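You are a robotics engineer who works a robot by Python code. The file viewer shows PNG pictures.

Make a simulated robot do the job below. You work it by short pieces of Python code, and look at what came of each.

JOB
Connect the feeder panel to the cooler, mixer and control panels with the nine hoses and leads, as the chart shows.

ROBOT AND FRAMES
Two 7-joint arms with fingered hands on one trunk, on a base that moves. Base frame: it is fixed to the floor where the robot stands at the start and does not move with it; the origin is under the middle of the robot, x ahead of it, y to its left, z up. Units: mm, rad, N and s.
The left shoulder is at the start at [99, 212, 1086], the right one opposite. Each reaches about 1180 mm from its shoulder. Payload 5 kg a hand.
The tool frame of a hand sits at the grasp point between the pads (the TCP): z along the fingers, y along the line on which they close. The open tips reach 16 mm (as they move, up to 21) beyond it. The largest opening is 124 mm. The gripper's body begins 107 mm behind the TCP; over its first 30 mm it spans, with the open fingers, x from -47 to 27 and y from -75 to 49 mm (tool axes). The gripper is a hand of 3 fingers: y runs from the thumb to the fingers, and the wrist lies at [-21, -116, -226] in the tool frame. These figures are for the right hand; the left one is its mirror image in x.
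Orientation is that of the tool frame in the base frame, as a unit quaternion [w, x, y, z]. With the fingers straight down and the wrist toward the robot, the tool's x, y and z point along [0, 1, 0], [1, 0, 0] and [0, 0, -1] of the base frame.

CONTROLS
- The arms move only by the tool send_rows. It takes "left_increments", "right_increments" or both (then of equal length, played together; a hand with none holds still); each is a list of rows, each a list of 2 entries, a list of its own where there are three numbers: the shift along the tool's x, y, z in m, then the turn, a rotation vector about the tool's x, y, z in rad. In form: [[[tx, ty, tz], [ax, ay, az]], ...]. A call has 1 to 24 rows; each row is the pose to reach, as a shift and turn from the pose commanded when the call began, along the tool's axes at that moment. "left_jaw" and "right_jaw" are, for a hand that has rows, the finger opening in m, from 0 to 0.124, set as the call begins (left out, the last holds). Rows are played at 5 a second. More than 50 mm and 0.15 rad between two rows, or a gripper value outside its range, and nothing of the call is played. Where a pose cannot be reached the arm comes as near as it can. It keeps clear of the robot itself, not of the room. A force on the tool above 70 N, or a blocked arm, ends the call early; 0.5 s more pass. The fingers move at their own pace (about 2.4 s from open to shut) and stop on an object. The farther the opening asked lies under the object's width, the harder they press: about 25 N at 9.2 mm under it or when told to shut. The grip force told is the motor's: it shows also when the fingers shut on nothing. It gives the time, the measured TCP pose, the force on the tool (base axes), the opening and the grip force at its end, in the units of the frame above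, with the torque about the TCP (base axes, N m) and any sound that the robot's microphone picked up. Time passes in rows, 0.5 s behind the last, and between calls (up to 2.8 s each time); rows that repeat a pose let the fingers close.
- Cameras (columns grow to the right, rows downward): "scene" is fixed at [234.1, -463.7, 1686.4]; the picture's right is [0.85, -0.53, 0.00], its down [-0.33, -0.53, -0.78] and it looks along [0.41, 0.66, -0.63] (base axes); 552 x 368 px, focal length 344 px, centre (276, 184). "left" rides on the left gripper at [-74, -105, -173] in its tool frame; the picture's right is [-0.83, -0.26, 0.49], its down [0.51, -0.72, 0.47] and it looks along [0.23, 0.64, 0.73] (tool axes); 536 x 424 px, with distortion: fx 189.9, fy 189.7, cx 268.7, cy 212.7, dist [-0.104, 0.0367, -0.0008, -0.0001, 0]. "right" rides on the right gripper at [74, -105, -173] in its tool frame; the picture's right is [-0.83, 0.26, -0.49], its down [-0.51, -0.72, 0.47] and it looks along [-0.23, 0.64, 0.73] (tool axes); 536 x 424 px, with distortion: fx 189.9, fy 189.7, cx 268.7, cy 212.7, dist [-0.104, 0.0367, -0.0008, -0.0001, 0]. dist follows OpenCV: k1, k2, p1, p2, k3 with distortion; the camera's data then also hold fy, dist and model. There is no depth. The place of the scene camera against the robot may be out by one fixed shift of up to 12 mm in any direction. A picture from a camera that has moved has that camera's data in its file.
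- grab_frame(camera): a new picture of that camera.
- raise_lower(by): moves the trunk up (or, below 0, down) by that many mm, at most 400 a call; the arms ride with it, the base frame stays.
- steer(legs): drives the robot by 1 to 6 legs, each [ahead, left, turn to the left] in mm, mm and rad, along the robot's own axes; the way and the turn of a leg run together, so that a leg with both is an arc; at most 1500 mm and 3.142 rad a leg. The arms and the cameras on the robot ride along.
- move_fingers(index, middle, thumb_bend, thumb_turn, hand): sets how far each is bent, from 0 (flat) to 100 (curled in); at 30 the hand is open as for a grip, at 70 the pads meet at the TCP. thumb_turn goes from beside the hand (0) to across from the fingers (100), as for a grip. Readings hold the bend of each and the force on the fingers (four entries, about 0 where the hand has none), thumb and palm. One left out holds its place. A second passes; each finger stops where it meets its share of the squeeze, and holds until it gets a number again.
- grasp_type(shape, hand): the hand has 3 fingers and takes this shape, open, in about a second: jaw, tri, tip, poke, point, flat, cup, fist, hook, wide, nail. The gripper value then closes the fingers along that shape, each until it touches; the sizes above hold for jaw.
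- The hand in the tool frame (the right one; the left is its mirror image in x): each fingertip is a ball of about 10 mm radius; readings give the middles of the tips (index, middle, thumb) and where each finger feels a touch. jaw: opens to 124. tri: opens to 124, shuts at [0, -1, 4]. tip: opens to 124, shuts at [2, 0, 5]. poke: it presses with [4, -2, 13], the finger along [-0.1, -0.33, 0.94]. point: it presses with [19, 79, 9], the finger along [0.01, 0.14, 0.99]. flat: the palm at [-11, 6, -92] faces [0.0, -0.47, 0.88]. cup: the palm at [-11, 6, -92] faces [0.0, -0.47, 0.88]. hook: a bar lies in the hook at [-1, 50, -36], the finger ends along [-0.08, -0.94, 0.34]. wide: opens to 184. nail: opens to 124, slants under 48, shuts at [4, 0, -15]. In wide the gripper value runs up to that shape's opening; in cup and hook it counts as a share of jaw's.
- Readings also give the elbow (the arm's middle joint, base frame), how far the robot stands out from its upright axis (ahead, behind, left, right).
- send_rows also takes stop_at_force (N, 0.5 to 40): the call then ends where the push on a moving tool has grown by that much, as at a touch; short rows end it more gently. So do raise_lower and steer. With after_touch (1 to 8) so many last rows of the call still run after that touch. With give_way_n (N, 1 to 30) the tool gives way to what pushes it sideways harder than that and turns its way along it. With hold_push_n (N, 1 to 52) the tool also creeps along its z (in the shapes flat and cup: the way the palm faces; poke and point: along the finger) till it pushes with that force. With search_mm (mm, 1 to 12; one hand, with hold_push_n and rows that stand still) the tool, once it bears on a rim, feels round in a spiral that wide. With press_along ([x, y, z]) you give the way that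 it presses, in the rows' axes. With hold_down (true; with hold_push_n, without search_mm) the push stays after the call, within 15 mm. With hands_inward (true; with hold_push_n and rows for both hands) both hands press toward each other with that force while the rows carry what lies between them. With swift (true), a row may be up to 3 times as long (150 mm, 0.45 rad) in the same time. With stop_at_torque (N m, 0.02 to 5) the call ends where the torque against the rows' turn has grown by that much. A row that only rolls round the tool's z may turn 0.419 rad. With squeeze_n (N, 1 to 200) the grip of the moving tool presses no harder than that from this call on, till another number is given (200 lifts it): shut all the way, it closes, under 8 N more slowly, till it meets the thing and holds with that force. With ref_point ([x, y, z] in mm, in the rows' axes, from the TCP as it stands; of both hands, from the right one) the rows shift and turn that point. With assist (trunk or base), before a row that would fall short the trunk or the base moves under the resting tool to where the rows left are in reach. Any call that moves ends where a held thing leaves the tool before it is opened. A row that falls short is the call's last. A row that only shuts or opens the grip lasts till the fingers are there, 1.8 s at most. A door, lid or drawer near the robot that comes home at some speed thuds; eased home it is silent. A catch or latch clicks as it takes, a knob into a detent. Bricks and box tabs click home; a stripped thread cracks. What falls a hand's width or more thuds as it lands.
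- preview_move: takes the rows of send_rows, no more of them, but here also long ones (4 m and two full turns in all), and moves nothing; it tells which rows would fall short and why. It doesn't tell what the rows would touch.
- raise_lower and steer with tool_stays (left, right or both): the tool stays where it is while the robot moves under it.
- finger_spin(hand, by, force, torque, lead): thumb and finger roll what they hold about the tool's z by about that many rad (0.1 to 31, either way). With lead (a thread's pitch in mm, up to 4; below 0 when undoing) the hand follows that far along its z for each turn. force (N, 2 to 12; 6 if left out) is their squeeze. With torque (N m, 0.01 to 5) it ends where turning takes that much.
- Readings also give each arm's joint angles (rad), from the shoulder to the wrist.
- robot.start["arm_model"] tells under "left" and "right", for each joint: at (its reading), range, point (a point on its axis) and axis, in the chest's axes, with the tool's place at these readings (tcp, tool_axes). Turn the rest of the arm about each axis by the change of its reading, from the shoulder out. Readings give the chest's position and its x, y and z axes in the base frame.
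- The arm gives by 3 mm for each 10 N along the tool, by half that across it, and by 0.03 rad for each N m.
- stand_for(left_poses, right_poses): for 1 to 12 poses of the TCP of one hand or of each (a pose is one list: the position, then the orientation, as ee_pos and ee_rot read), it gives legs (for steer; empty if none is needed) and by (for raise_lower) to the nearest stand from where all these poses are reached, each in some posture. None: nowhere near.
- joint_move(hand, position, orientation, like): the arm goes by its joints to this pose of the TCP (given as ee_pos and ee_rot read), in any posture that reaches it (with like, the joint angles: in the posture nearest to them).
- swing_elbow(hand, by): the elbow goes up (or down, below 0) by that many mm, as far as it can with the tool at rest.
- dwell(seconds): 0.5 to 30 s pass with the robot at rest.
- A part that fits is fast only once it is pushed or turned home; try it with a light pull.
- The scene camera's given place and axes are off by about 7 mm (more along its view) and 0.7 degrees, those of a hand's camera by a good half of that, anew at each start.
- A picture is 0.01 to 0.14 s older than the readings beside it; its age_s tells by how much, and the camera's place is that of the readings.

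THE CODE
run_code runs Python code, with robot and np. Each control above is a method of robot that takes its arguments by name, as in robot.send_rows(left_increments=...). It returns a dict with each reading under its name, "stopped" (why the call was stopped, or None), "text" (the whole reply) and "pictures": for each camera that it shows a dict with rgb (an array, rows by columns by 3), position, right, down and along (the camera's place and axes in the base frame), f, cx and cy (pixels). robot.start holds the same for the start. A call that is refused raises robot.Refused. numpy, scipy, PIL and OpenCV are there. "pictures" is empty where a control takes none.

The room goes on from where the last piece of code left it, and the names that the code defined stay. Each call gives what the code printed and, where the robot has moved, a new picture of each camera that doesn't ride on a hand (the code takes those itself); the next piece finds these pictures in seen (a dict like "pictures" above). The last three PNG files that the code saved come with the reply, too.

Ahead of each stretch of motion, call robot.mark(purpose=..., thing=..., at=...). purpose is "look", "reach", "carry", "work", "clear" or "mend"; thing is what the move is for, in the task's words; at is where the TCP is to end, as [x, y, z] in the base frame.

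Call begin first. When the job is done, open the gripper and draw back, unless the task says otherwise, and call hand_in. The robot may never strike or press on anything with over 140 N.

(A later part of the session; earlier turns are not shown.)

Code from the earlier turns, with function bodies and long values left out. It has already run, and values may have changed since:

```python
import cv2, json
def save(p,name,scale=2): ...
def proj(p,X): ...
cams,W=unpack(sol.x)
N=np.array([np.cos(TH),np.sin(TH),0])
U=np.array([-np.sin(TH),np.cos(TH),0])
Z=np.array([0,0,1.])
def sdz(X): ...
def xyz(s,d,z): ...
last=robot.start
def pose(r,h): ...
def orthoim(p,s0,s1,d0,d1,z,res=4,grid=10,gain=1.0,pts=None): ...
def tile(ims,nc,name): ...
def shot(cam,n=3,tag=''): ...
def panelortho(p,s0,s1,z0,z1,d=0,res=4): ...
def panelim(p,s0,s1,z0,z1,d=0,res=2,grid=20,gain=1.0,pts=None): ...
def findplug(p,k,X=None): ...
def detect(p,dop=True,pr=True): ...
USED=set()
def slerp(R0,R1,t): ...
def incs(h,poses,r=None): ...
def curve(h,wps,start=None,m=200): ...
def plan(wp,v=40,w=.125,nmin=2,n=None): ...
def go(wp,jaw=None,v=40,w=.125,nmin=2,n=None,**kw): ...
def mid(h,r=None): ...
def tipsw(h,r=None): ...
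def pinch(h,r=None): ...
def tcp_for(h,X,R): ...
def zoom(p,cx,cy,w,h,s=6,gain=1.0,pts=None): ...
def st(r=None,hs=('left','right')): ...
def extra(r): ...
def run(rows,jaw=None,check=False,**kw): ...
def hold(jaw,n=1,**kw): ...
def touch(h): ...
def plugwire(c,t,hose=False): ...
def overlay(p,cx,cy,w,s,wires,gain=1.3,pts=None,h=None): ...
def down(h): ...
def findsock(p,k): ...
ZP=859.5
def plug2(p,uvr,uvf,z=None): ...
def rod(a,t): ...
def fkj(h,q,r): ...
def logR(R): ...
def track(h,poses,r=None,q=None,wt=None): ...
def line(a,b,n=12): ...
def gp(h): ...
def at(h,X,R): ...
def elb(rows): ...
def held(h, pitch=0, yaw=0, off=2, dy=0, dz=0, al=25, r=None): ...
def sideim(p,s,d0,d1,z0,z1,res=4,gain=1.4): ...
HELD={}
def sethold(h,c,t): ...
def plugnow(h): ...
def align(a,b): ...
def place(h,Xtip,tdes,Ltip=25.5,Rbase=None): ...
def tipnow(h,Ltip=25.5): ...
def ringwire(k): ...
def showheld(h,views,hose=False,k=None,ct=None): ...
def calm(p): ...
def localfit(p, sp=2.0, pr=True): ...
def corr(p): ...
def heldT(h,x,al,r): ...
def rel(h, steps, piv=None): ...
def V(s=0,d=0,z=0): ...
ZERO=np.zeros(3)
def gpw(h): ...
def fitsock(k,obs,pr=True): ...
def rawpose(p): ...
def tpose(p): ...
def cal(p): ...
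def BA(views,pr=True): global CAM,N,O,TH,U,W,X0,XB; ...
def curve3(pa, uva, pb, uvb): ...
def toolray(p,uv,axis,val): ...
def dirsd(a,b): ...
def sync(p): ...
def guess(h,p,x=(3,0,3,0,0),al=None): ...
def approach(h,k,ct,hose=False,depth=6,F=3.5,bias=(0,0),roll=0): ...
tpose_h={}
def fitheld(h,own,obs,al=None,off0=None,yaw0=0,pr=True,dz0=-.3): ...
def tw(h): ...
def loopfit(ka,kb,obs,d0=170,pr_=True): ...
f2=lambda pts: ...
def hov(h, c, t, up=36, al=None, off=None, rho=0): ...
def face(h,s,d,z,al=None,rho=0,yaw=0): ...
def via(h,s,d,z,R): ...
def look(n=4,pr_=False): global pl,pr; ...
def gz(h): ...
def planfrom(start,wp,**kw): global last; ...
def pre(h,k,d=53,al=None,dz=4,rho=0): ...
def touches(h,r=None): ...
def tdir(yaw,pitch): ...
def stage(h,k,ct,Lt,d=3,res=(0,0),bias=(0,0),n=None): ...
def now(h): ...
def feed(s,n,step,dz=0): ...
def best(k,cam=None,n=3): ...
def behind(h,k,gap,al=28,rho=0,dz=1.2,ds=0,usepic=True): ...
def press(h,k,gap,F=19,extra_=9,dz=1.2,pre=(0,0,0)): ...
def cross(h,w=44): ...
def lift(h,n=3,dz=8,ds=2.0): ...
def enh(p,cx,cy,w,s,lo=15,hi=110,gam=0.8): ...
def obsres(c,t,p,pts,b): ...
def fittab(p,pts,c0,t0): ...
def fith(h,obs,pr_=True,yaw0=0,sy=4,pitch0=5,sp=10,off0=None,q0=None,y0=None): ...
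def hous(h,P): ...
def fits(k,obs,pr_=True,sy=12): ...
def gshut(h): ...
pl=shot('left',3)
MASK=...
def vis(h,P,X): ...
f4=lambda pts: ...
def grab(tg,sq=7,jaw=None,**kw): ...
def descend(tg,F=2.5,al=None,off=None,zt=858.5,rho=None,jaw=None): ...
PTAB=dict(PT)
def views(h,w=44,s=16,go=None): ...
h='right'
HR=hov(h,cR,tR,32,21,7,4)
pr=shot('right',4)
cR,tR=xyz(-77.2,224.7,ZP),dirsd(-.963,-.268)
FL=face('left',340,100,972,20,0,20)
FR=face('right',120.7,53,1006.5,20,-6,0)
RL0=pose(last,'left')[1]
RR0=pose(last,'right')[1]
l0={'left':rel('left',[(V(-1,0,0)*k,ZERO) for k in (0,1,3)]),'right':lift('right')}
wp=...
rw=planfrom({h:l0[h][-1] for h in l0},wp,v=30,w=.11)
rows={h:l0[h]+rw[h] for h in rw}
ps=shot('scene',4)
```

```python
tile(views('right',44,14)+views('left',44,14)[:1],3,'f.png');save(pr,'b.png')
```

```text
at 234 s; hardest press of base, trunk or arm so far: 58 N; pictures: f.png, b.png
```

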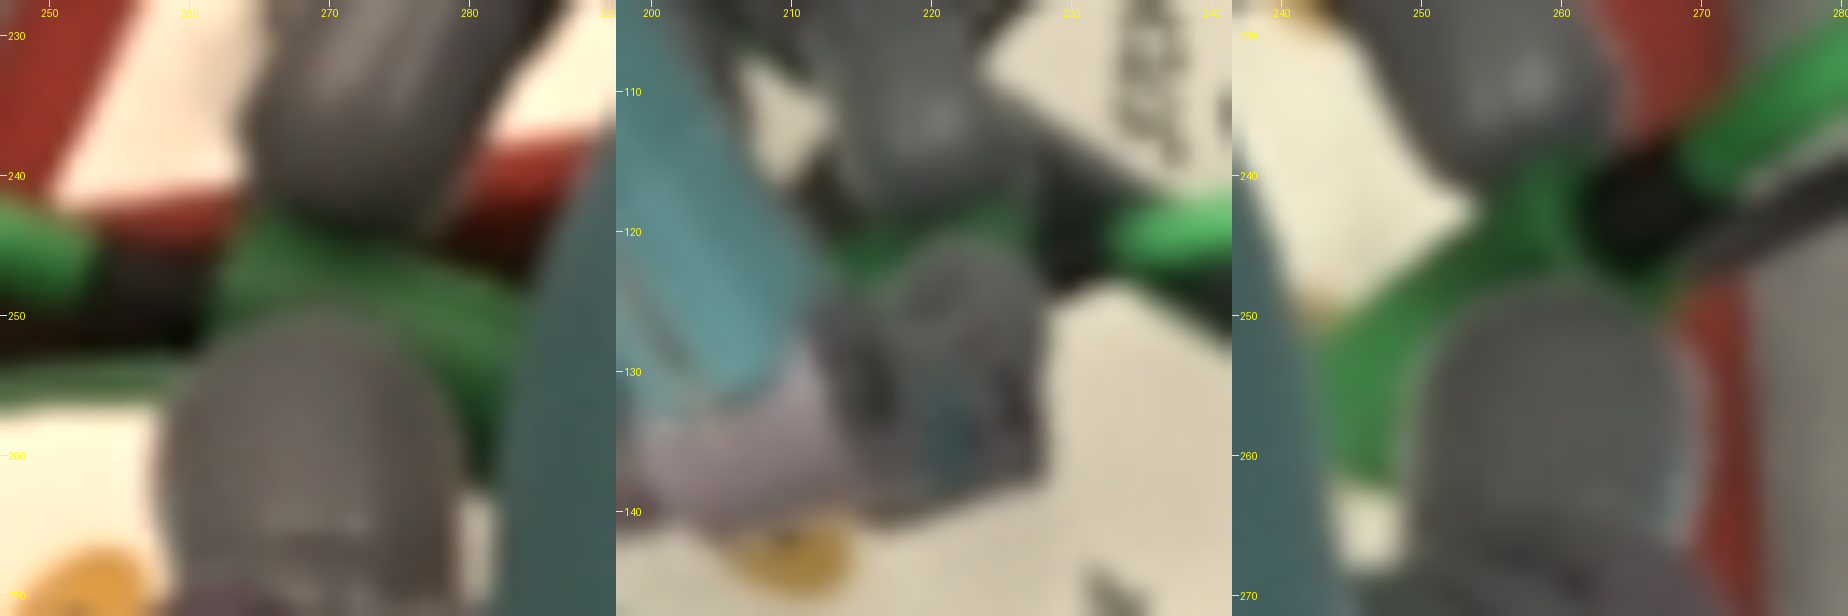

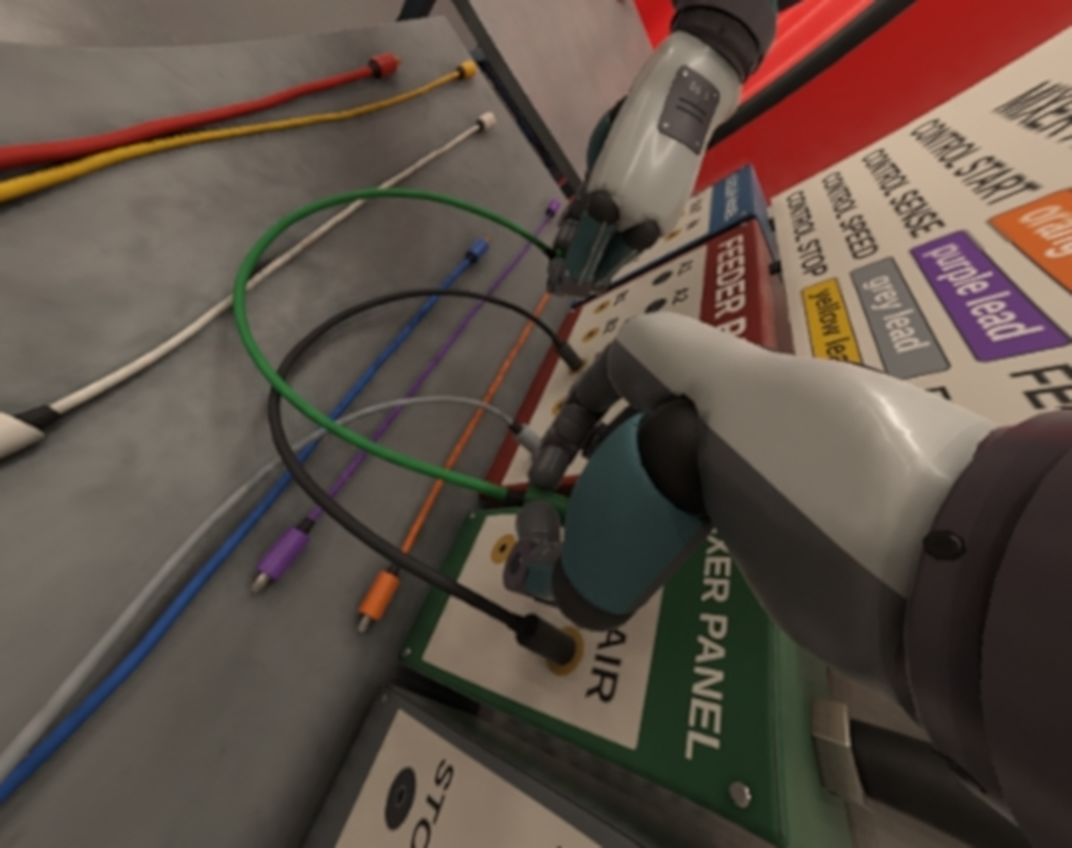

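```python
sync(pl);sync(pr)
RL0=pose(last,'left')[1];RR0=pose(last,'right')[1]
tR=dirsd(-.78,-.63);SR=hov('right',xyz(-50,225,ZP),tR,up=13,al=20,off=6,rho=4)
FL=face('left',266.4,53,926,20,-6,0)
wp={'left':[via('left',335,105,975,RL0),via('left',300,110,985,slerp(RL0,FL[1],.4)),via('left',266,95,965,FL[1]),via('left',266,62,932,FL[1]),FL],
    'right':[via('right',121,110,1020,RR0),via('right',105,225,1030,slerp(RR0,SR[1],.4)),via('right',-35,235,990,slerp(RR0,SR[1],.95)),via('right',-45,229,915,SR[1]),SR]}
rows=plan(wp,v=30,w=.11);elb(rows)
print([round(np.linalg.norm(a[0]-b[0])) for a,b in zip(rows['left'],rows['right'])])
robot.mark(purpose='mend',thing='green hose: right plug set down for a new grip, left plug to B4',at=list(SR[0].round(1)))
r=run(rows,check=True);st();touch('left');touch('right')
look(6);ps=shot('scene',4);localfit(ps,pr=False);save(pr,'a.png')
tile(views('left',44,14)+views('right',44,14)[:1],3,'f.png')
```

```text
left 16 rows; elbow min z [ 699.  519. 1077.] end [ 603.  464. 1080.] margin 0.80
right 16 rows; elbow min z [-401.  627. 1237.] end [-401.  627. 1237.] margin 0.45
[221, 214, 206, 202, 206, 218, 237, 259, 281, 304, 327, 345, 352, 359, 363, 366]
t 237.3 stopped: None
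left pinch [265.7  53.8 924.6] F(s,d,z) [0.4 1.5 0.2] gap 9.7 grip 8.1 tips [-5.9, 14.3, -14.6] [-3.4, -17.6, -16.8] ff [6.0, 0.0, 0.0, 0.0, 6.3, 0.0] elbow [ 600.  464. 1075.] q [1.646, 0.433, -1.049, 1.246, 1.363, -1.182, -1.059]
right pinch [-47.2 229.  874.5] F(s,d,z) [-1.5 -0.6 -0.9] gap 6.7 grip 3.3 tips [6.0, 11.5, -14.1] [3.1, -17.0, -16.6] ff [4.2, 0.0, 0.0, 0.0, 4.3, 0.1] elbow [-402.  628. 1234.] q [2.101, 1.089, -2.004, 2.004, 0.677, -0.682, 0.611]
['left_touch: [[-5.4, 6.6, -13.0], -, [-2.3, -8.8, -13.9]]']
['right_touch: [[2.1, 4.3, -8.1], -, [-0.6, -9.3, -9.0]]']
left 5 sockets; pinch pic [265.7  54.4 926.4] read [265.7  53.8 924.6]
right 2 sockets; pinch pic [-48.4 230.1 874.8] read [-47.2 229.  874.5]
at 237 s; hardest press of base, trunk or arm so far: 58 N; pictures: scene, a.png, f.png
```

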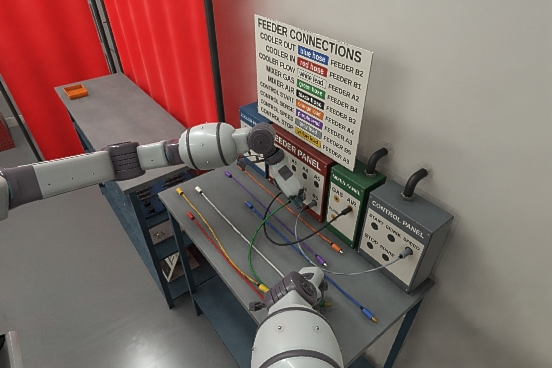

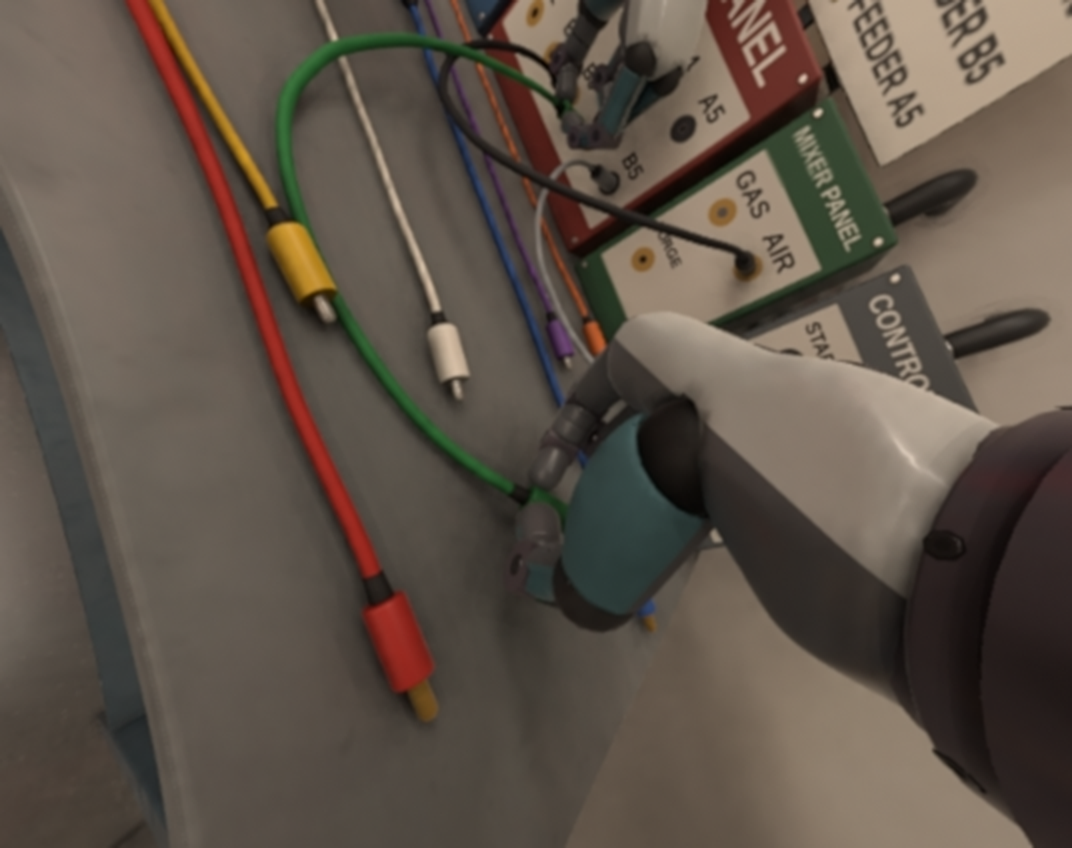

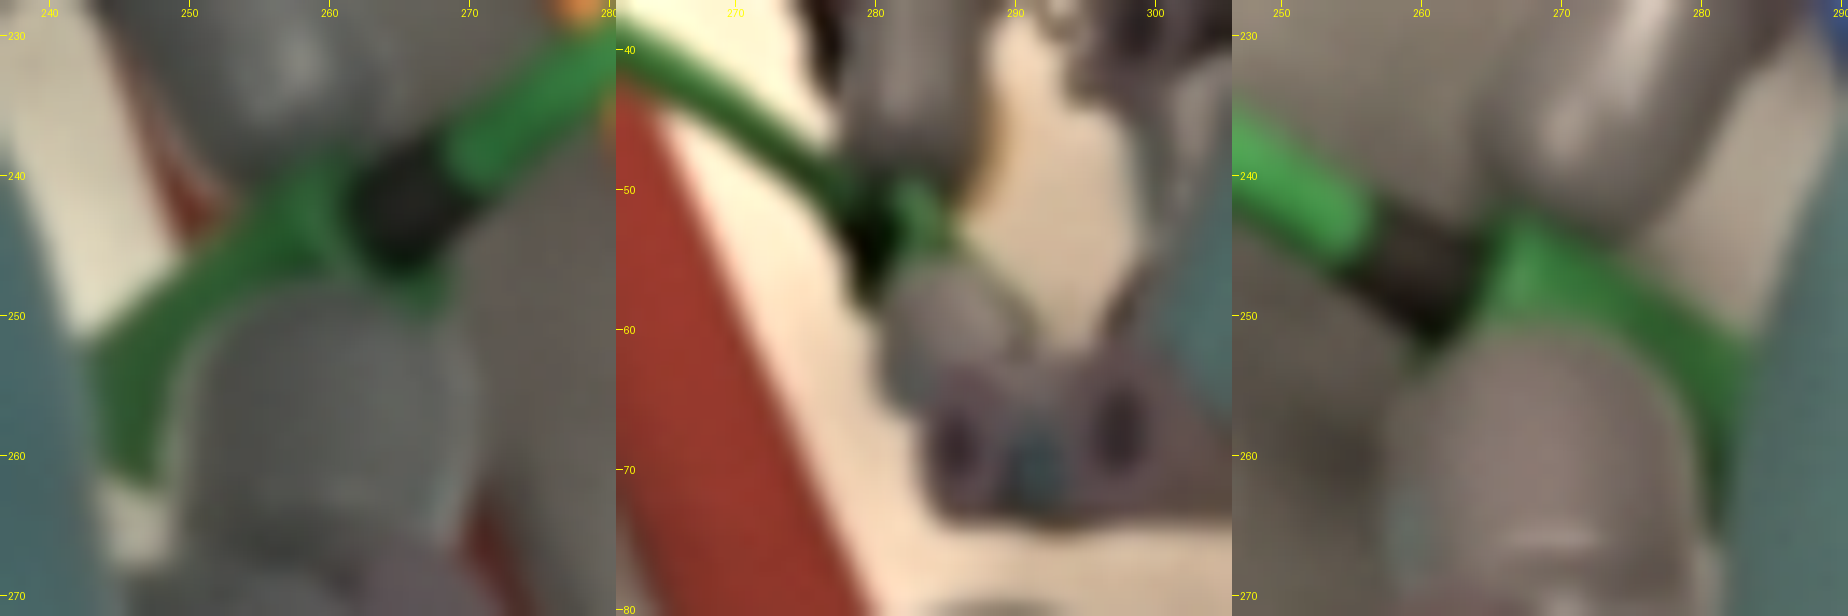

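```python
AL=20
pt=PTAB['left']
c,t=fittab(pt,[('edge',(243.5,253.2)),('edge',(249,247.6)),('edge',(254,242.7)),('F',(247,263.5)),(-25,(270,237.2))],xyz(471,273,ZP),dirsd(1,0));x0,R0=tpose(pt);print('   in tool',R0.T@(c-x0),R0.T@t)
own=[('edge',(243.5,252)),('edge',(249,246.8)),('edge',(254,242)),('F',(247,262.6)),('F',(244.5,260.8)),('R',(260.5,238)),('R',(268.5,247.5)),(-25,(270.3,238.2))]
ctL=fith('left',[(pl,own)],pitch0=3,yaw0=0,off0=9.5)
ctL=fith('left',[(pl,own),(pr,[(-21,(279.7,53.3)),('edge',(286,53.8)),('edge',(290.5,58.7))])],pitch0=3,yaw0=0,off0=9.5)
tile([overlay(pt,259,250,44,14,plugwire(c,t,True),1.6)]+[overlay(pl,259,250,44,14,plugwire(*ctL,True),1.6),overlay(pr,284,56,44,14,plugwire(*ctL,True)+ringwire('B4'),1.7)],3,'f.png')
```

```text
table fit centre [470.95 274.63 859.5 ] dir(s,d) 0.99910931094891 0.04219697590105391 cost 3.4 [ 0.9  0.5 -0.3  1.7 -1.4  0.8 -0.   0.1  0.1]
   in tool [ 2.79 -2.93 -9.78] [ 0.94 -0.04  0.34]
left pitch,yaw,off,dy,dz [ 4.7  -1.72  9.21 -0.49 -1.86] bias [0.07 0.11] cost 2.9 
  tip(27) [266.93  17.98 925.84] +- [0.8  0.76 1.07] dir(s,z) deg [1.41 5.05] tool c,t [ 3.22 -1.83 -9.59] [ 0.96 -0.03  0.26]
left pitch,yaw,off,dy,dz [ 3.04 -0.79 10.13  0.08 -2.57] bias [0.08 0.05 0.01 0.65] cost 7.7 
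  tip(27) [265.98  17.03 924.06] +- [0.72 0.6  0.82] dir(s,z) deg [0.66 3.3 ] tool c,t [ 3.74 -1.14 -8.45] [ 0.96 -0.01  0.29]
at 237 s; hardest press of base, trunk or arm so far: 58 N; pictures: f.png
```

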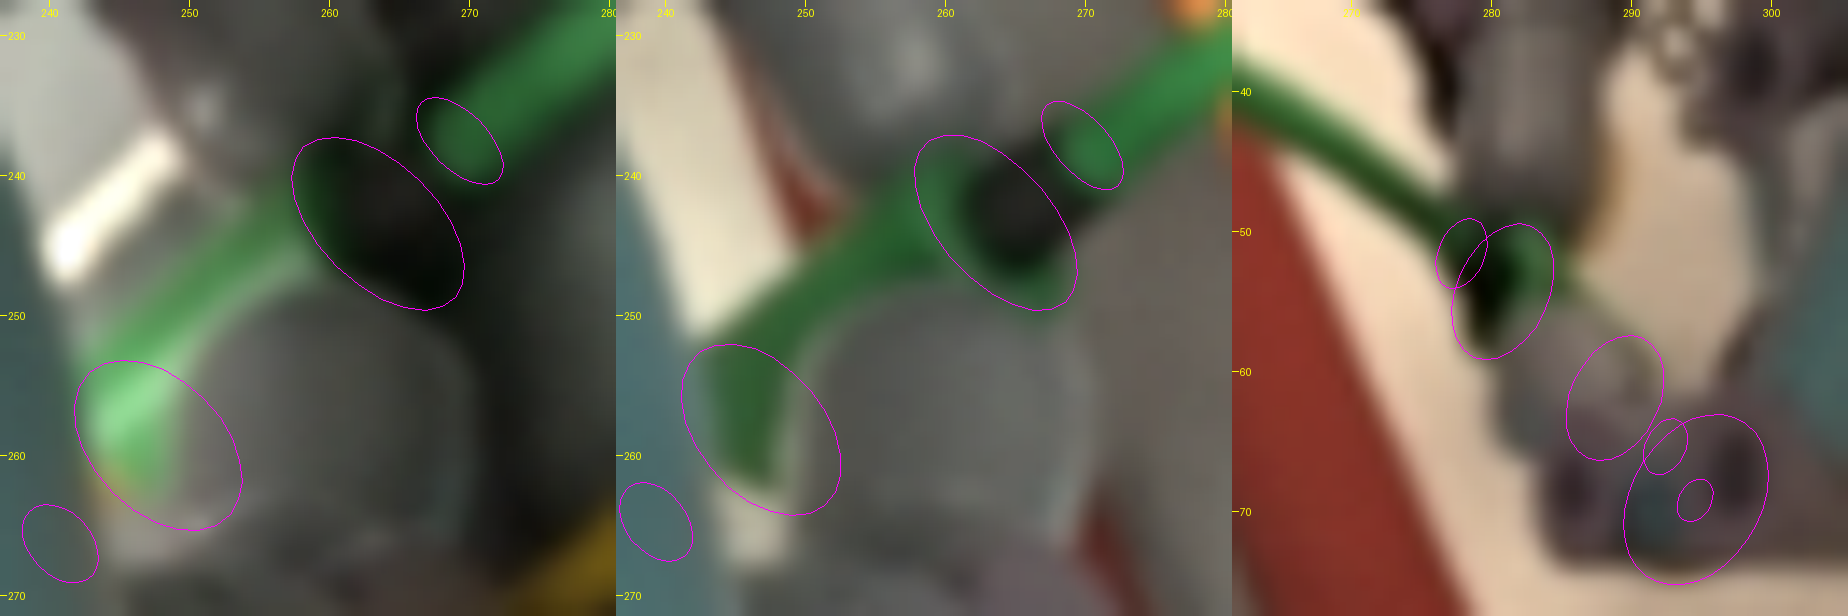

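```python
h='left'
ct2=ctL;ct1=fith('left',[(pl,own)],pitch0=3,yaw0=0,off0=9.5,pr_=False)
def avgct(h,a,b):
    c=(a[0]+b[0])/2;t=a[1]+b[1];t/=np.linalg.norm(t);x0,R0=tpose_h[h];HELD[h]=(R0.T@(c-x0),R0.T@t);return c,t
ct=avgct(h,ct1,ct2)
def insert(h,k,ct,Lt,depth,res=(0,0.7),bias=(0,0),F=5,sq=9,d=2.5,step=1.5):
    s_,pv=stage(h,k,ct,Lt,d,res,bias);n=int(np.ceil((d+depth)/step))
    rows={h:rel(h,feed(s_,n,(d+depth)/n),pv)};print('housing at end',hous(h,rows[h][-1]).round())
    robot.mark(purpose='work',thing=f'plug into {k}',at=list(rows[h][-1][0].round(1)))
    r=run(rows,jaw={h:0},squeeze_n=sq,stop_at_force=F);st(hs=[h]);touch(h);print(r[h+'_wrist_torque'])
    look(6);c,t=now(h);print('tip if unslipped',sdz(c+Lt*t).round(1),np.degrees([t@U,t@Z]).round(1));return r
def chk(h,k,hose,name='f.png'):
    own={'left':pl,'right':pr}[h];o={'left':pr,'right':pl}[h];g=lambda p:1.9 if p['cam']=='right' else 1.5;ct=now(h);cx=257 if h=='left' else 270
    ims=[overlay(own,cx,250,44,14,plugwire(*ct,hose)+ringwire(k),g(own)),zoom(own,cx,250,44,44,14,g(own))];uv=proj(cal(o),W[k]-15*N)[0]
    if 22<uv[0]<514 and 22<uv[1]<402: ims.append(overlay(o,*uv,44,14,plugwire(*ct,hose)+ringwire(k),g(o)))
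    tile(ims,3,name)
r=insert(h,'B4',ct,31,12,bias=(0.5,0));chk(h,'B4',True)
```

```text
left shift [  0.4 -11.   -2.8] turn 3.6
housing at end [ 315.   10. 1100.]
>> stopped in row 13 (left hand): the force on the tool changed by as much as was asked; the commanded pose now lies on the row's line, as far along as the tool got
t 241.1 stopped: stopped in row 13 (left hand): the force on the tool changed by as much as was asked; the commanded pose now lies on the row's line, as far along as the tool got
left pinch [265.3  30.8 924.5] F(s,d,z) [0.9 1.6 0.2] gap 9.3 grip 8.8 tips [-5.7, 13.2, -15.2] [-3.6, -16.9, -15.7] ff [7.2, 0.0, 0.1, 0.0, 8.8, 0.1] elbow [ 570.  447. 1092.] q [1.689, 0.363, -1.052, 1.072, 1.435, -1.229, -1.155]
['left_touch: [[-6.5, 5.7, -13.6], -, [-2.3, -8.5, -12.7]]']
[0.0, -0.03, 0.02]
left 5 sockets; pinch pic [265.9  29.5 924.9] read [265.3  30.8 924.5]
right 2 sockets; pinch pic [-48.4 230.2 874.6] read [-46.7 230.9 874.8]
tip if unslipped [265.7 -11.1 921.4] [-0.   0.6]
at 241 s; hardest press of base, trunk or arm so far: 58 N; pictures: scene, f.png
```

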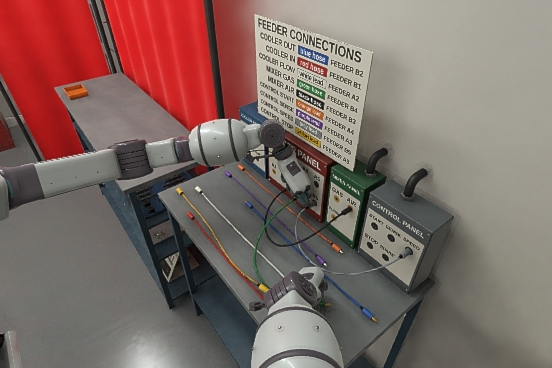

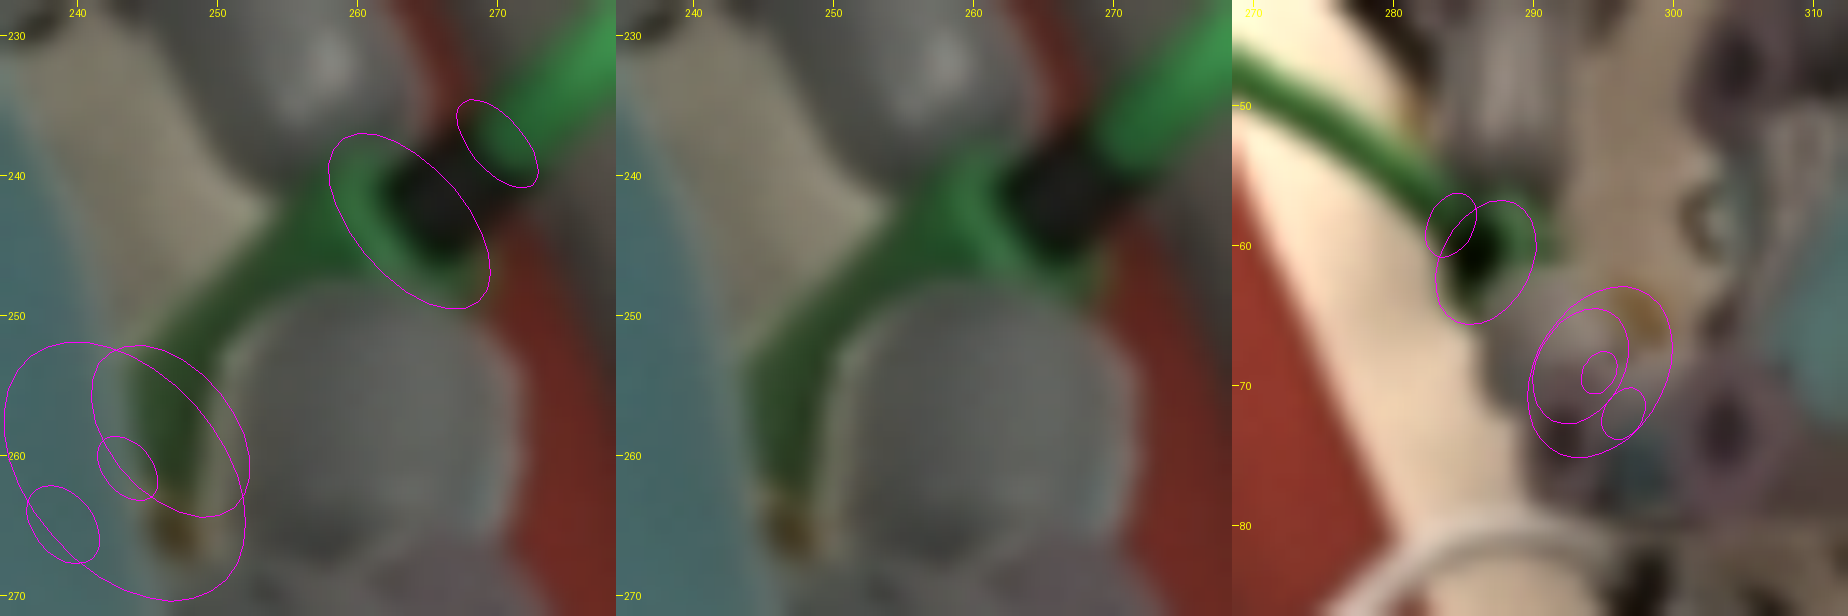

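```python
h='left'
steps=[(V(0,-1.6*i,-0.05*i),-U*np.radians(min(i,4)*1.0)) for i in range(1,9)]
robot.mark(purpose='work',thing='green hose plug: press home in B4',at=list((pose(last,h)[0]+6*N).round(1)))
r=run({h:rel(h,steps,gpw(h))},jaw={h:0},squeeze_n=15,stop_at_force=17);st(hs=[h]);touch(h);print(r['left_wrist_torque'],tw(h))
look(4);chk(h,'B4',True)
```

```text
>> heard: snap
t 243.0 stopped: None
left pinch [266.5  22.8 925.9] F(s,d,z) [ 1.7 15.3 -0.7] gap 9.2 grip 15.2 tips [-5.7, 13.2, -15.2] [-4.9, -17.2, -15.6] ff [14.9, 0.3, 0.0, 0.1, 17.9, 0.0] elbow [ 577.  451. 1087.] q [1.679, 0.374, -1.051, 1.098, 1.396, -1.175, -1.168]
['left_touch: [[-2.8, 5.6, -11.0], -, [-3.1, -9.0, -12.2]]']
[-0.01, -0.11, -0.01] [[259.28  19.03 921.88]
 [273.7   19.57 924.44]]
left 5 sockets; pinch pic [266.4  21.9 925.5] read [266.5  22.8 925.9]
right 2 sockets; pinch pic [-48.  230.5 875.8] read [-47.7 231.  876.4]
at 243 s; hardest press of base, trunk or arm so far: 58 N; pictures: scene, f.png
```

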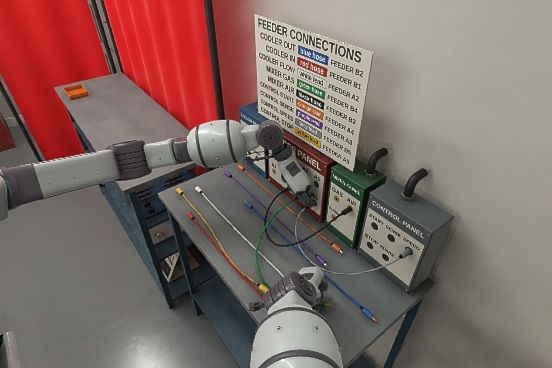

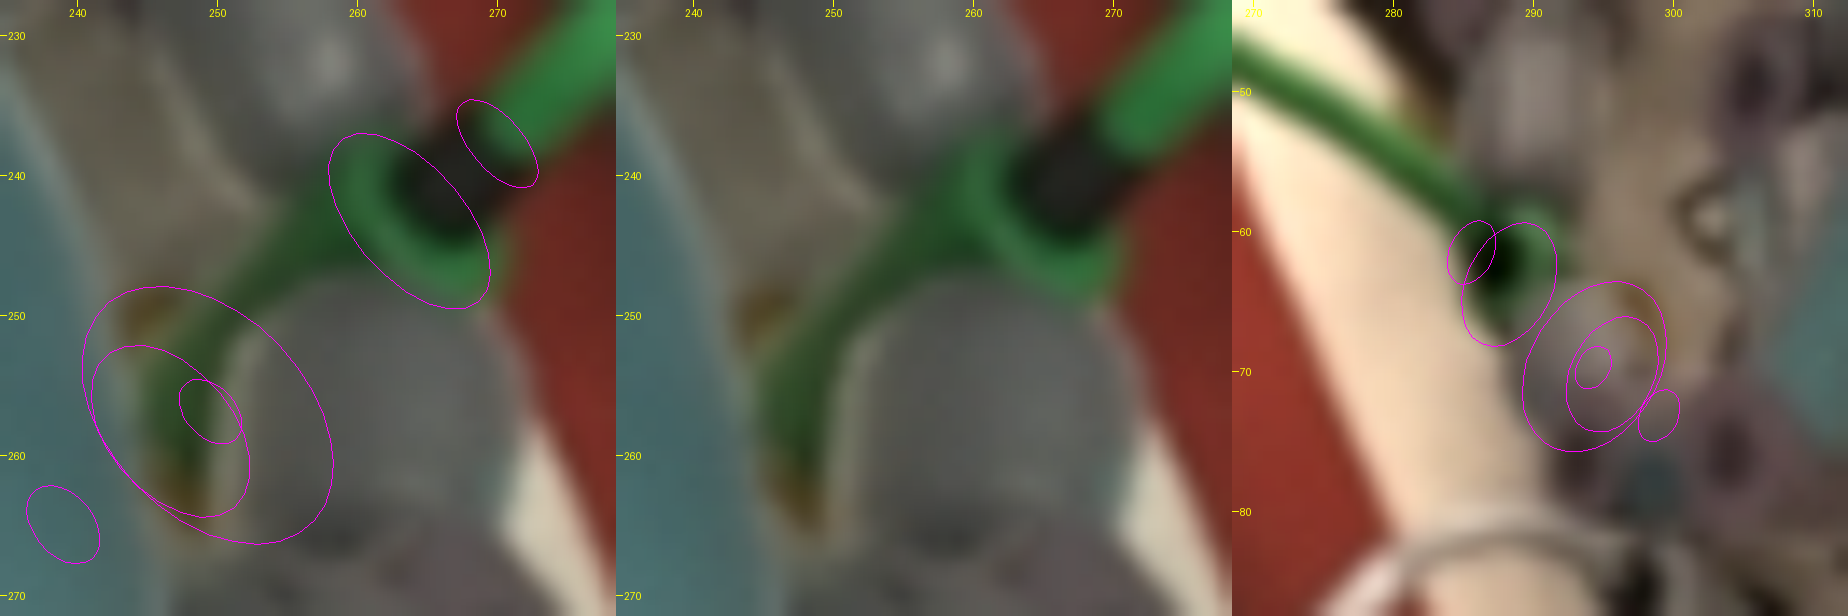

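```python
USED.add('B4')
def visn(h,P,X):
    p={'left':pl,'right':pr}[h];x0,R0=tpose(p);q=cal(p);Xl=x0+R0@(P[1].T@(X-P[0]));uv=proj(q,Xl)[0];cam=P[0]+P[1]@(R0.T@(q['position']-x0));v=sdz(cam)-sdz(X)
    m=-cv2.pointPolygonTest(MASK[h].reshape(-1,1,2),(float(uv[0]),float(uv[1])),True);m=min(m,uv[0]-15,uv[1]-15,520-uv[0],408-uv[1])
    return m,np.linalg.norm(v),np.degrees(np.arctan2(abs(v[0]),v[1])),np.degrees(np.arcsin(v[2]/np.linalg.norm(v)))
import itertools
def viewsearch(h,k,ss,ds,zs,als=(20,30,40),rhos=(-6,4,14),yaws=(-10,0,10,20),n=8):
    o=[]
    for a in itertools.product(ss,ds,zs,als,rhos,yaws):
        P=face(h,*a);m,dist,az,el=visn(h,P,W[k]-8*N)
        if m>9 and hous(h,P)[1]>25: o.append((dist+6*max(0,66-az)+7*max(0,el-4),a,round(m),round(dist),round(az),round(el)))
    o.sort();[print(x) for x in o[:n]]
viewsearch('left','GAS',(300,340,380,420),(55,75),(965,985))
viewsearch('left','GAS',(385,420),(55,75),(925,945))
```

```text
(np.float64(438.82012655841925), (340, 55, 965, 40, 14, 0), 11, 395, 59, 1)
(np.float64(439.7963910183751), (300, 55, 965, 30, 14, 10), 13, 349, 53, 6)
(np.float64(441.73033887642157), (340, 55, 985, 40, 14, 0), 16, 396, 59, 4)
(np.float64(443.7408918763959), (300, 55, 965, 40, 14, 10), 15, 349, 50, 2)
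(np.float64(445.69772773975234), (300, 55, 965, 20, 14, 10), 11, 349, 56, 10)
(np.float64(447.11120688452456), (340, 55, 965, 30, 14, 10), 22, 382, 57, 5)
(np.float64(448.3960543197002), (380, 55, 965, 30, 14, 0), 13, 430, 64, 5)
(np.float64(450.6995839416521), (300, 55, 985, 40, 14, 10), 22, 350, 50, 5)
(np.float64(426.43514261103553), (385, 55, 925, 20, 4, 0), 22, 415, 66, 5)
(np.float64(430.28637463357944), (385, 55, 925, 20, 14, 0), 11, 430, 67, 2)
(np.float64(434.6703300596773), (385, 55, 925, 30, -6, 0), 27, 406, 62, 5)
(np.float64(436.0566692377916), (385, 55, 925, 20, -6, -10), 18, 408, 68, 8)
(np.float64(436.3753400749532), (385, 55, 925, 20, -6, 0), 38, 397, 64, 8)
(np.float64(436.69327771148306), (385, 55, 925, 20, 4, 10), 40, 402, 62, 6)
(np.float64(437.25233932754855), (385, 55, 925, 20, 14, 10), 32, 418, 63, 2)
(np.float64(437.46271778053654), (385, 55, 925, 30, 4, 0), 15, 420, 63, 2)
at 243 s; hardest press of base, trunk or arm so far: 58 N; pictures: none, as the robot has not moved
```

```python
def tug(h,k,back=8):
    robot.mark(purpose='work',thing=f'check plug in {k} by a light pull',at=list((pose(last,h)[0]-N*3).round(1)))
    F0=-np.array(last[h+'_wrist_force'])@N;b=0.36*max(F0,0)+2.6
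    r=run({h:rel(h,[(V(0,b*.6,0),ZERO),(V(0,b,0),ZERO),(V(0,b,0),ZERO)])});st(hs=[h]);return r
h='left';tug(h,'B4')
RL0=pose(last,h)[1];s0,d0,z0=sdz(pinch(h));VP=face(h,340,57,967,30,14,10)
rows=plan({h:[via(h,s0,d0+14,z0+32,RL0),via(h,300,60,975,slerp(RL0,VP[1],.5)),VP]},v=30,w=.12);p0,R0=pose(last,h);rows[h]=[(p0,R0)]+rows[h];elb(rows)
robot.mark(purpose='clear',thing='green hose plug in B4',at=list(VP[0].round(1)))
r=run(rows,jaw={h:20});st(hs=[h])
h='right'
pr=shot('right',4);localfit(pr,pr=False)
c,t=fittab(pr,[('edge',(274,245.3)),('edge',(282.5,251.7)),(-25,(253.3,242.7)),('R',(267,242.5)),('R',(259.3,252))],xyz(-52,226,ZP),dirsd(-.78,-.63))
x,R=tpose(pr);print('gz',sdz(x+R@gz(h)));tile([overlay(pr,269,250,44,14,plugwire(c,t,True),1.8),zoom(pr,269,250,44,44,14,1.8)],2,'f.png')
```

```text
t 243.8 stopped: None
left pinch [267.   24.5 925.3] F(s,d,z) [ 0.3 -2.4  0.6] gap 8.5 grip 15.2 tips [-5.7, 13.2, -15.2] [-3.0, -17.6, -15.9] ff [13.5, 0.0, 0.1, 0.0, 16.5, 0.1] elbow [ 582.  454. 1088.] q [1.674, 0.382, -1.049, 1.117, 1.391, -1.175, -1.154]
left 8 rows; elbow min z [ 699.  540. 1037.] end [ 699.  540. 1037.] margin 0.79
t 246.7 stopped: None
left pinch [339.8  56.7 967.7] F(s,d,z) [ 0.2 -0.4  0.1] gap 20.6 grip 0.0 tips [-4.4, 19.6, -14.8] [-3.6, -21.6, -15.7] ff [0.0, 0.0, 0.0, 0.0, 0.0, 0.0] elbow [ 697.  543. 1035.] q [1.459, 0.648, -0.859, 1.48, 1.424, -0.86, -1.011]
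table fit centre [-50.91 213.62 859.5 ] dir(s,d) -0.6461647117149003 -0.763197985672394 cost 8.8 [ 1.2 -1.4  0.6 -2.3 -0.6 -2.7  0.1 -0.6  0.5]
gz [-48.15 228.08 875.06]
at 247 s; hardest press of base, trunk or arm so far: 58 N; pictures: scene, f.png
```

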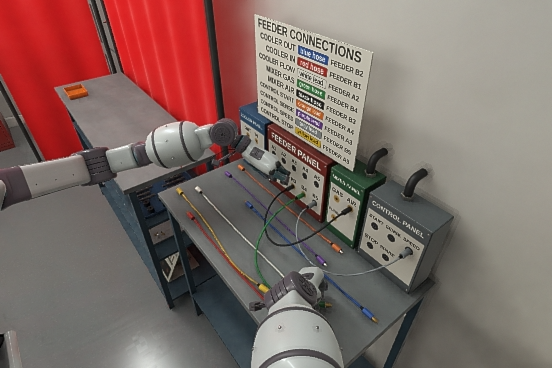

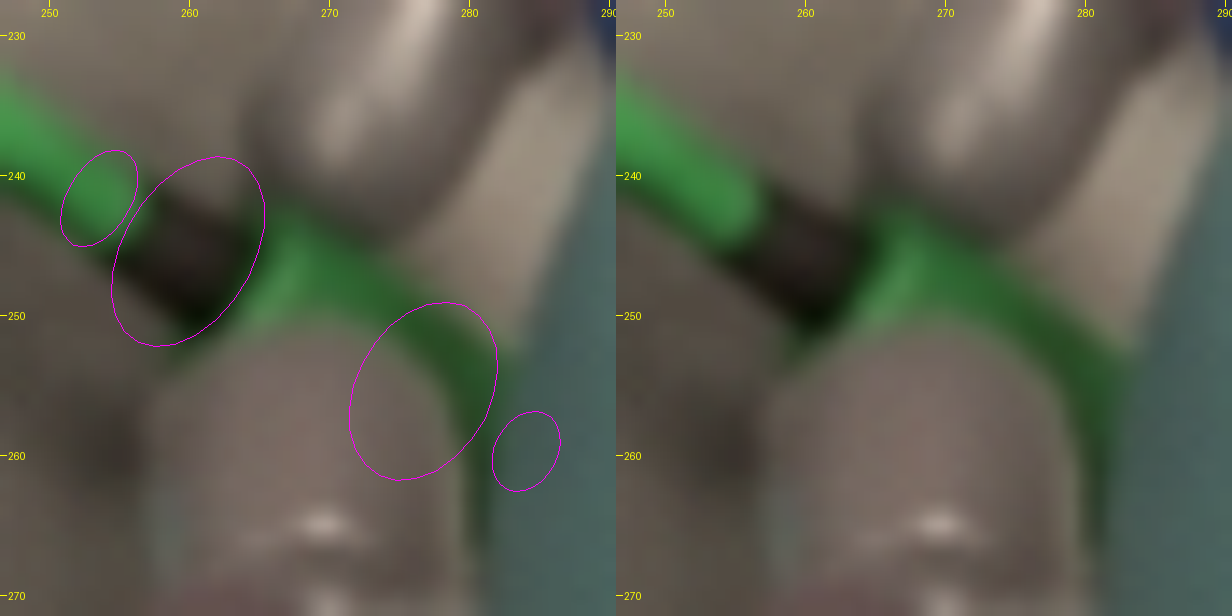

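```python
h='right'
robot.mark(purpose='mend',thing='green hose plug: new grip',at=list((pose(last,h)[0]-13*Z).round(1)))
r=run({h:rel(h,[(V(0,0,-z),ZERO) for z in (3,6.5,9.5,12,14,16)])},jaw={h:23},stop_at_force=2.5);st(hs=[h])
pr=shot('right',4);localfit(pr,pr=False);x,R=tpose(pr);print('gz',sdz(x+R@gz(h)))
tile([zoom(pr,269,250,44,44,14,2.0),orthoim(cal(pr),-92,-12,185,265,ZP,res=8,gain=1.8,pts=[sdz(x+R@np.array(v))[:2] for v in last['right_fingertips'][::2]])],2,'f.png')
```

```text
>> stopped in row 6 (right hand): the force on the tool changed by as much as was asked; the commanded pose now lies on the row's line, as far along as the tool got
t 248.7 stopped: stopped in row 6 (right hand): the force on the tool changed by as much as was asked; the commanded pose now lies on the row's line, as far along as the tool got
right pinch [-46.9 226.4 861.3] F(s,d,z) [ 0.3 -0.8  0.7] gap 22.7 grip 0.1 tips [4.4, 21.7, -13.9] [2.8, -22.4, -15.9] ff [0.0, 0.0, 0.0, 0.1, 0.7, 0.0] elbow [-399.  630. 1228.] q [2.065, 1.082, -1.997, 1.991, 0.641, -0.672, 0.632]
gz [-48.12 227.76 861.47]
at 249 s; hardest press of base, trunk or arm so far: 58 N; pictures: scene, f.png
```

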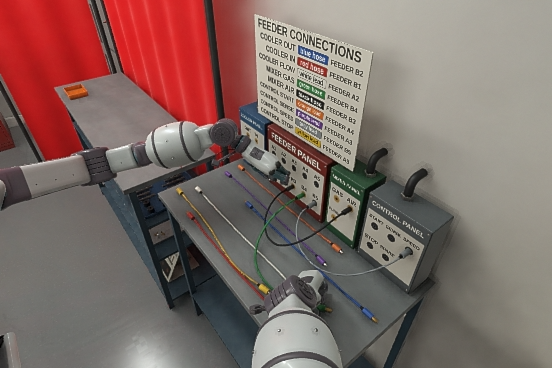

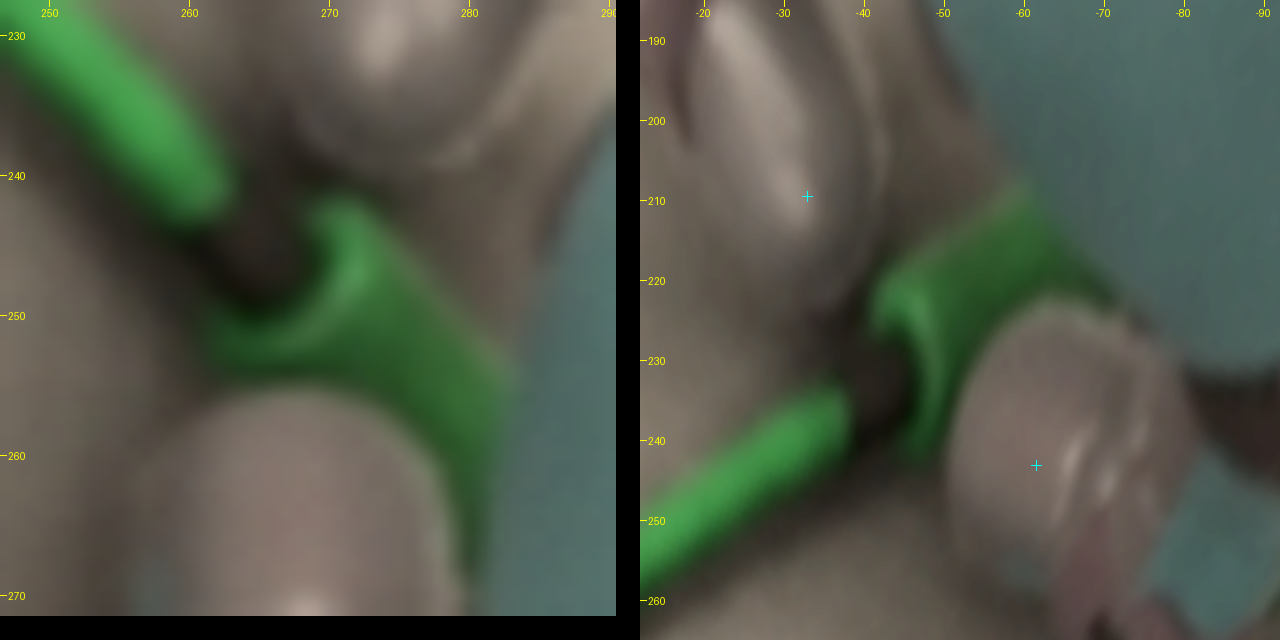

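```python
h='right'
dl=dirsd(-.84,-.54)*2.8
r=run({h:rel(h,[(dl*.7+Z*.3,-Z*np.radians(3))]+[(dl-Z*.6,-Z*np.radians(4))]*6,pinch(h))},jaw={h:0},squeeze_n=7.8,hold_push_n=3,press_along=down(h));st(hs=[h]);touch(h)
pr=shot('right',6);localfit(pr,pr=False);x,R=tpose(pr);print('gz',sdz(x+R@gz(h)),sdz(tipsw(h)))
tile([zoom(pr,269,250,44,44,14,2.0),orthoim(cal(pr),-92,-12,185,265,ZP,res=8,gain=1.8,pts=[sdz(x+R@np.array(v))[:2] for v in last['right_fingertips'][::2]])],2,'f.png')
```

```text
t 250.6 stopped: None
right pinch [-48.2 228.8 862.8] F(s,d,z) [-0.2  0.   4. ] gap 10.4 grip 7.9 tips [6.0, 12.5, -15.7] [3.0, -16.9, -17.8] ff [6.4, 0.1, 0.0, 0.0, 5.2, 0.1] elbow [-396.  628. 1222.] q [2.042, 1.077, -1.97, 1.997, 0.604, -0.735, 0.709]
['right_touch: [[7.3, 5.5, -12.8], -, [3.8, -9.2, -15.3]]']
gz [-49.93 225.77 860.93] [[-38.84 217.37 862.33]
 [-57.58 240.29 863.3 ]]
at 251 s; hardest press of base, trunk or arm so far: 58 N; pictures: scene, f.png
```

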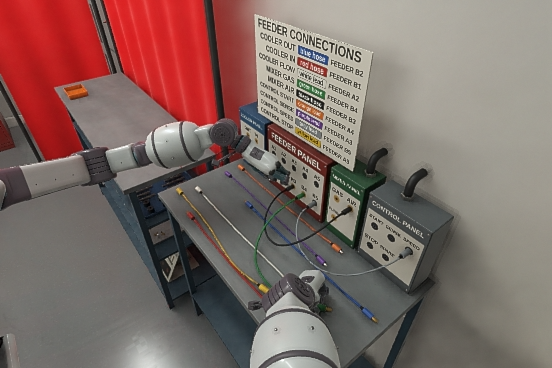

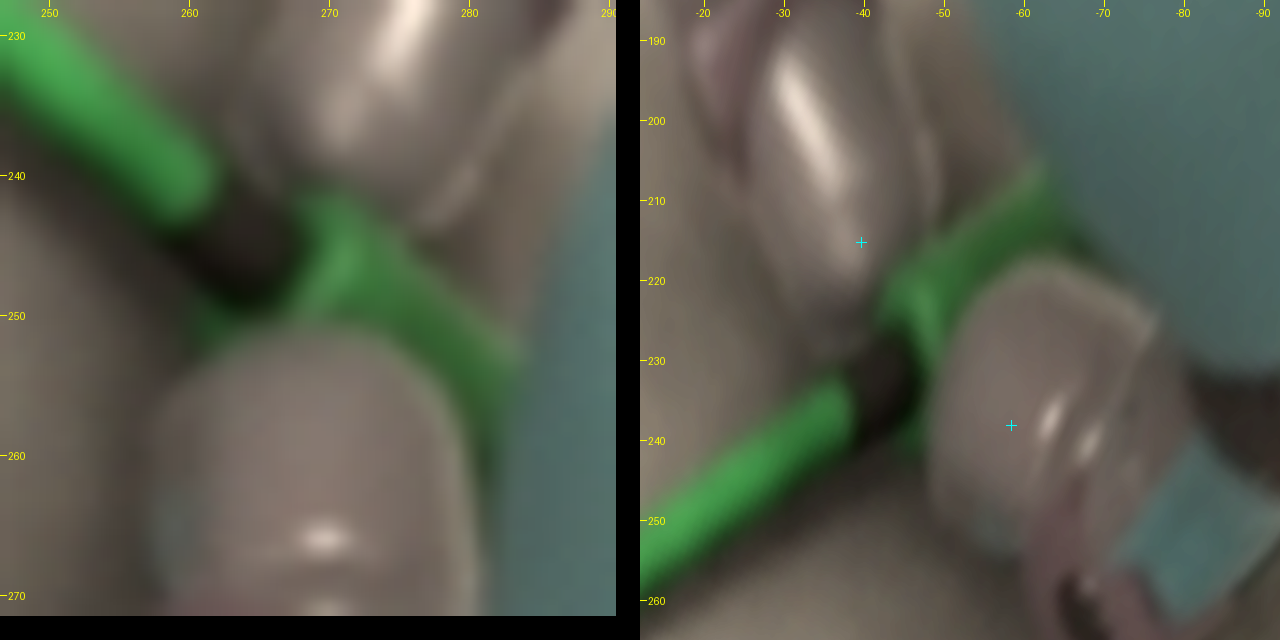

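```python
h='right';PTAB[h]=pr;sync(pr)
FR=face('right',120.7,53,1006,20,-6,0);RR0=pose(last,h)[1];l0=lift(h)
wp={h:[via(h,-35,232,955,slerp(RR0,FR[1],.1)),via(h,105,215,1025,slerp(RR0,FR[1],.62)),via(h,121,105,1016,FR[1]),FR]}
rw=planfrom({h:l0[-1]},wp,v=28,w=.1);rows={h:l0+rw[h]};elb(rows)
robot.mark(purpose='carry',thing='green hose plug to GAS',at=list(FR[0].round(1)))
r=run(rows,jaw={h:0},squeeze_n=11,check=True);st(hs=[h]);touch(h)
look(6);save(pl,'a.png');tile(views(h,44,14),2,'f.png')
```

```text
right 19 rows; elbow min z [-398.  625. 1224.] end [-221.  462. 1276.] margin 0.47
t 254.9 stopped: None
right pinch [ 121.9   54.2 1003.4] F(s,d,z) [ 0.1 -0.3 -0.8] gap 8.3 grip 5.1 tips [5.4, 13.0, -14.1] [3.0, -16.9, -17.8] ff [6.3, 0.0, 0.0, 0.1, 6.1, 0.1] elbow [-223.  462. 1267.] q [2.131, 0.576, -1.765, 1.283, 1.977, -0.883, -1.133]
['right_touch: [[5.0, 5.3, -13.1], -, [2.5, -9.3, -13.0]]']
no sockets
left 5 sockets; pinch pic [338.5  55.9 967.2] read [338.   56.4 966.3]
right 0 sockets; pinch pic [ 122.1   54.5 1003.8] read [ 121.9   54.2 1003.4]
at 255 s; hardest press of base, trunk or arm so far: 58 N; pictures: scene, a.png, f.png
```

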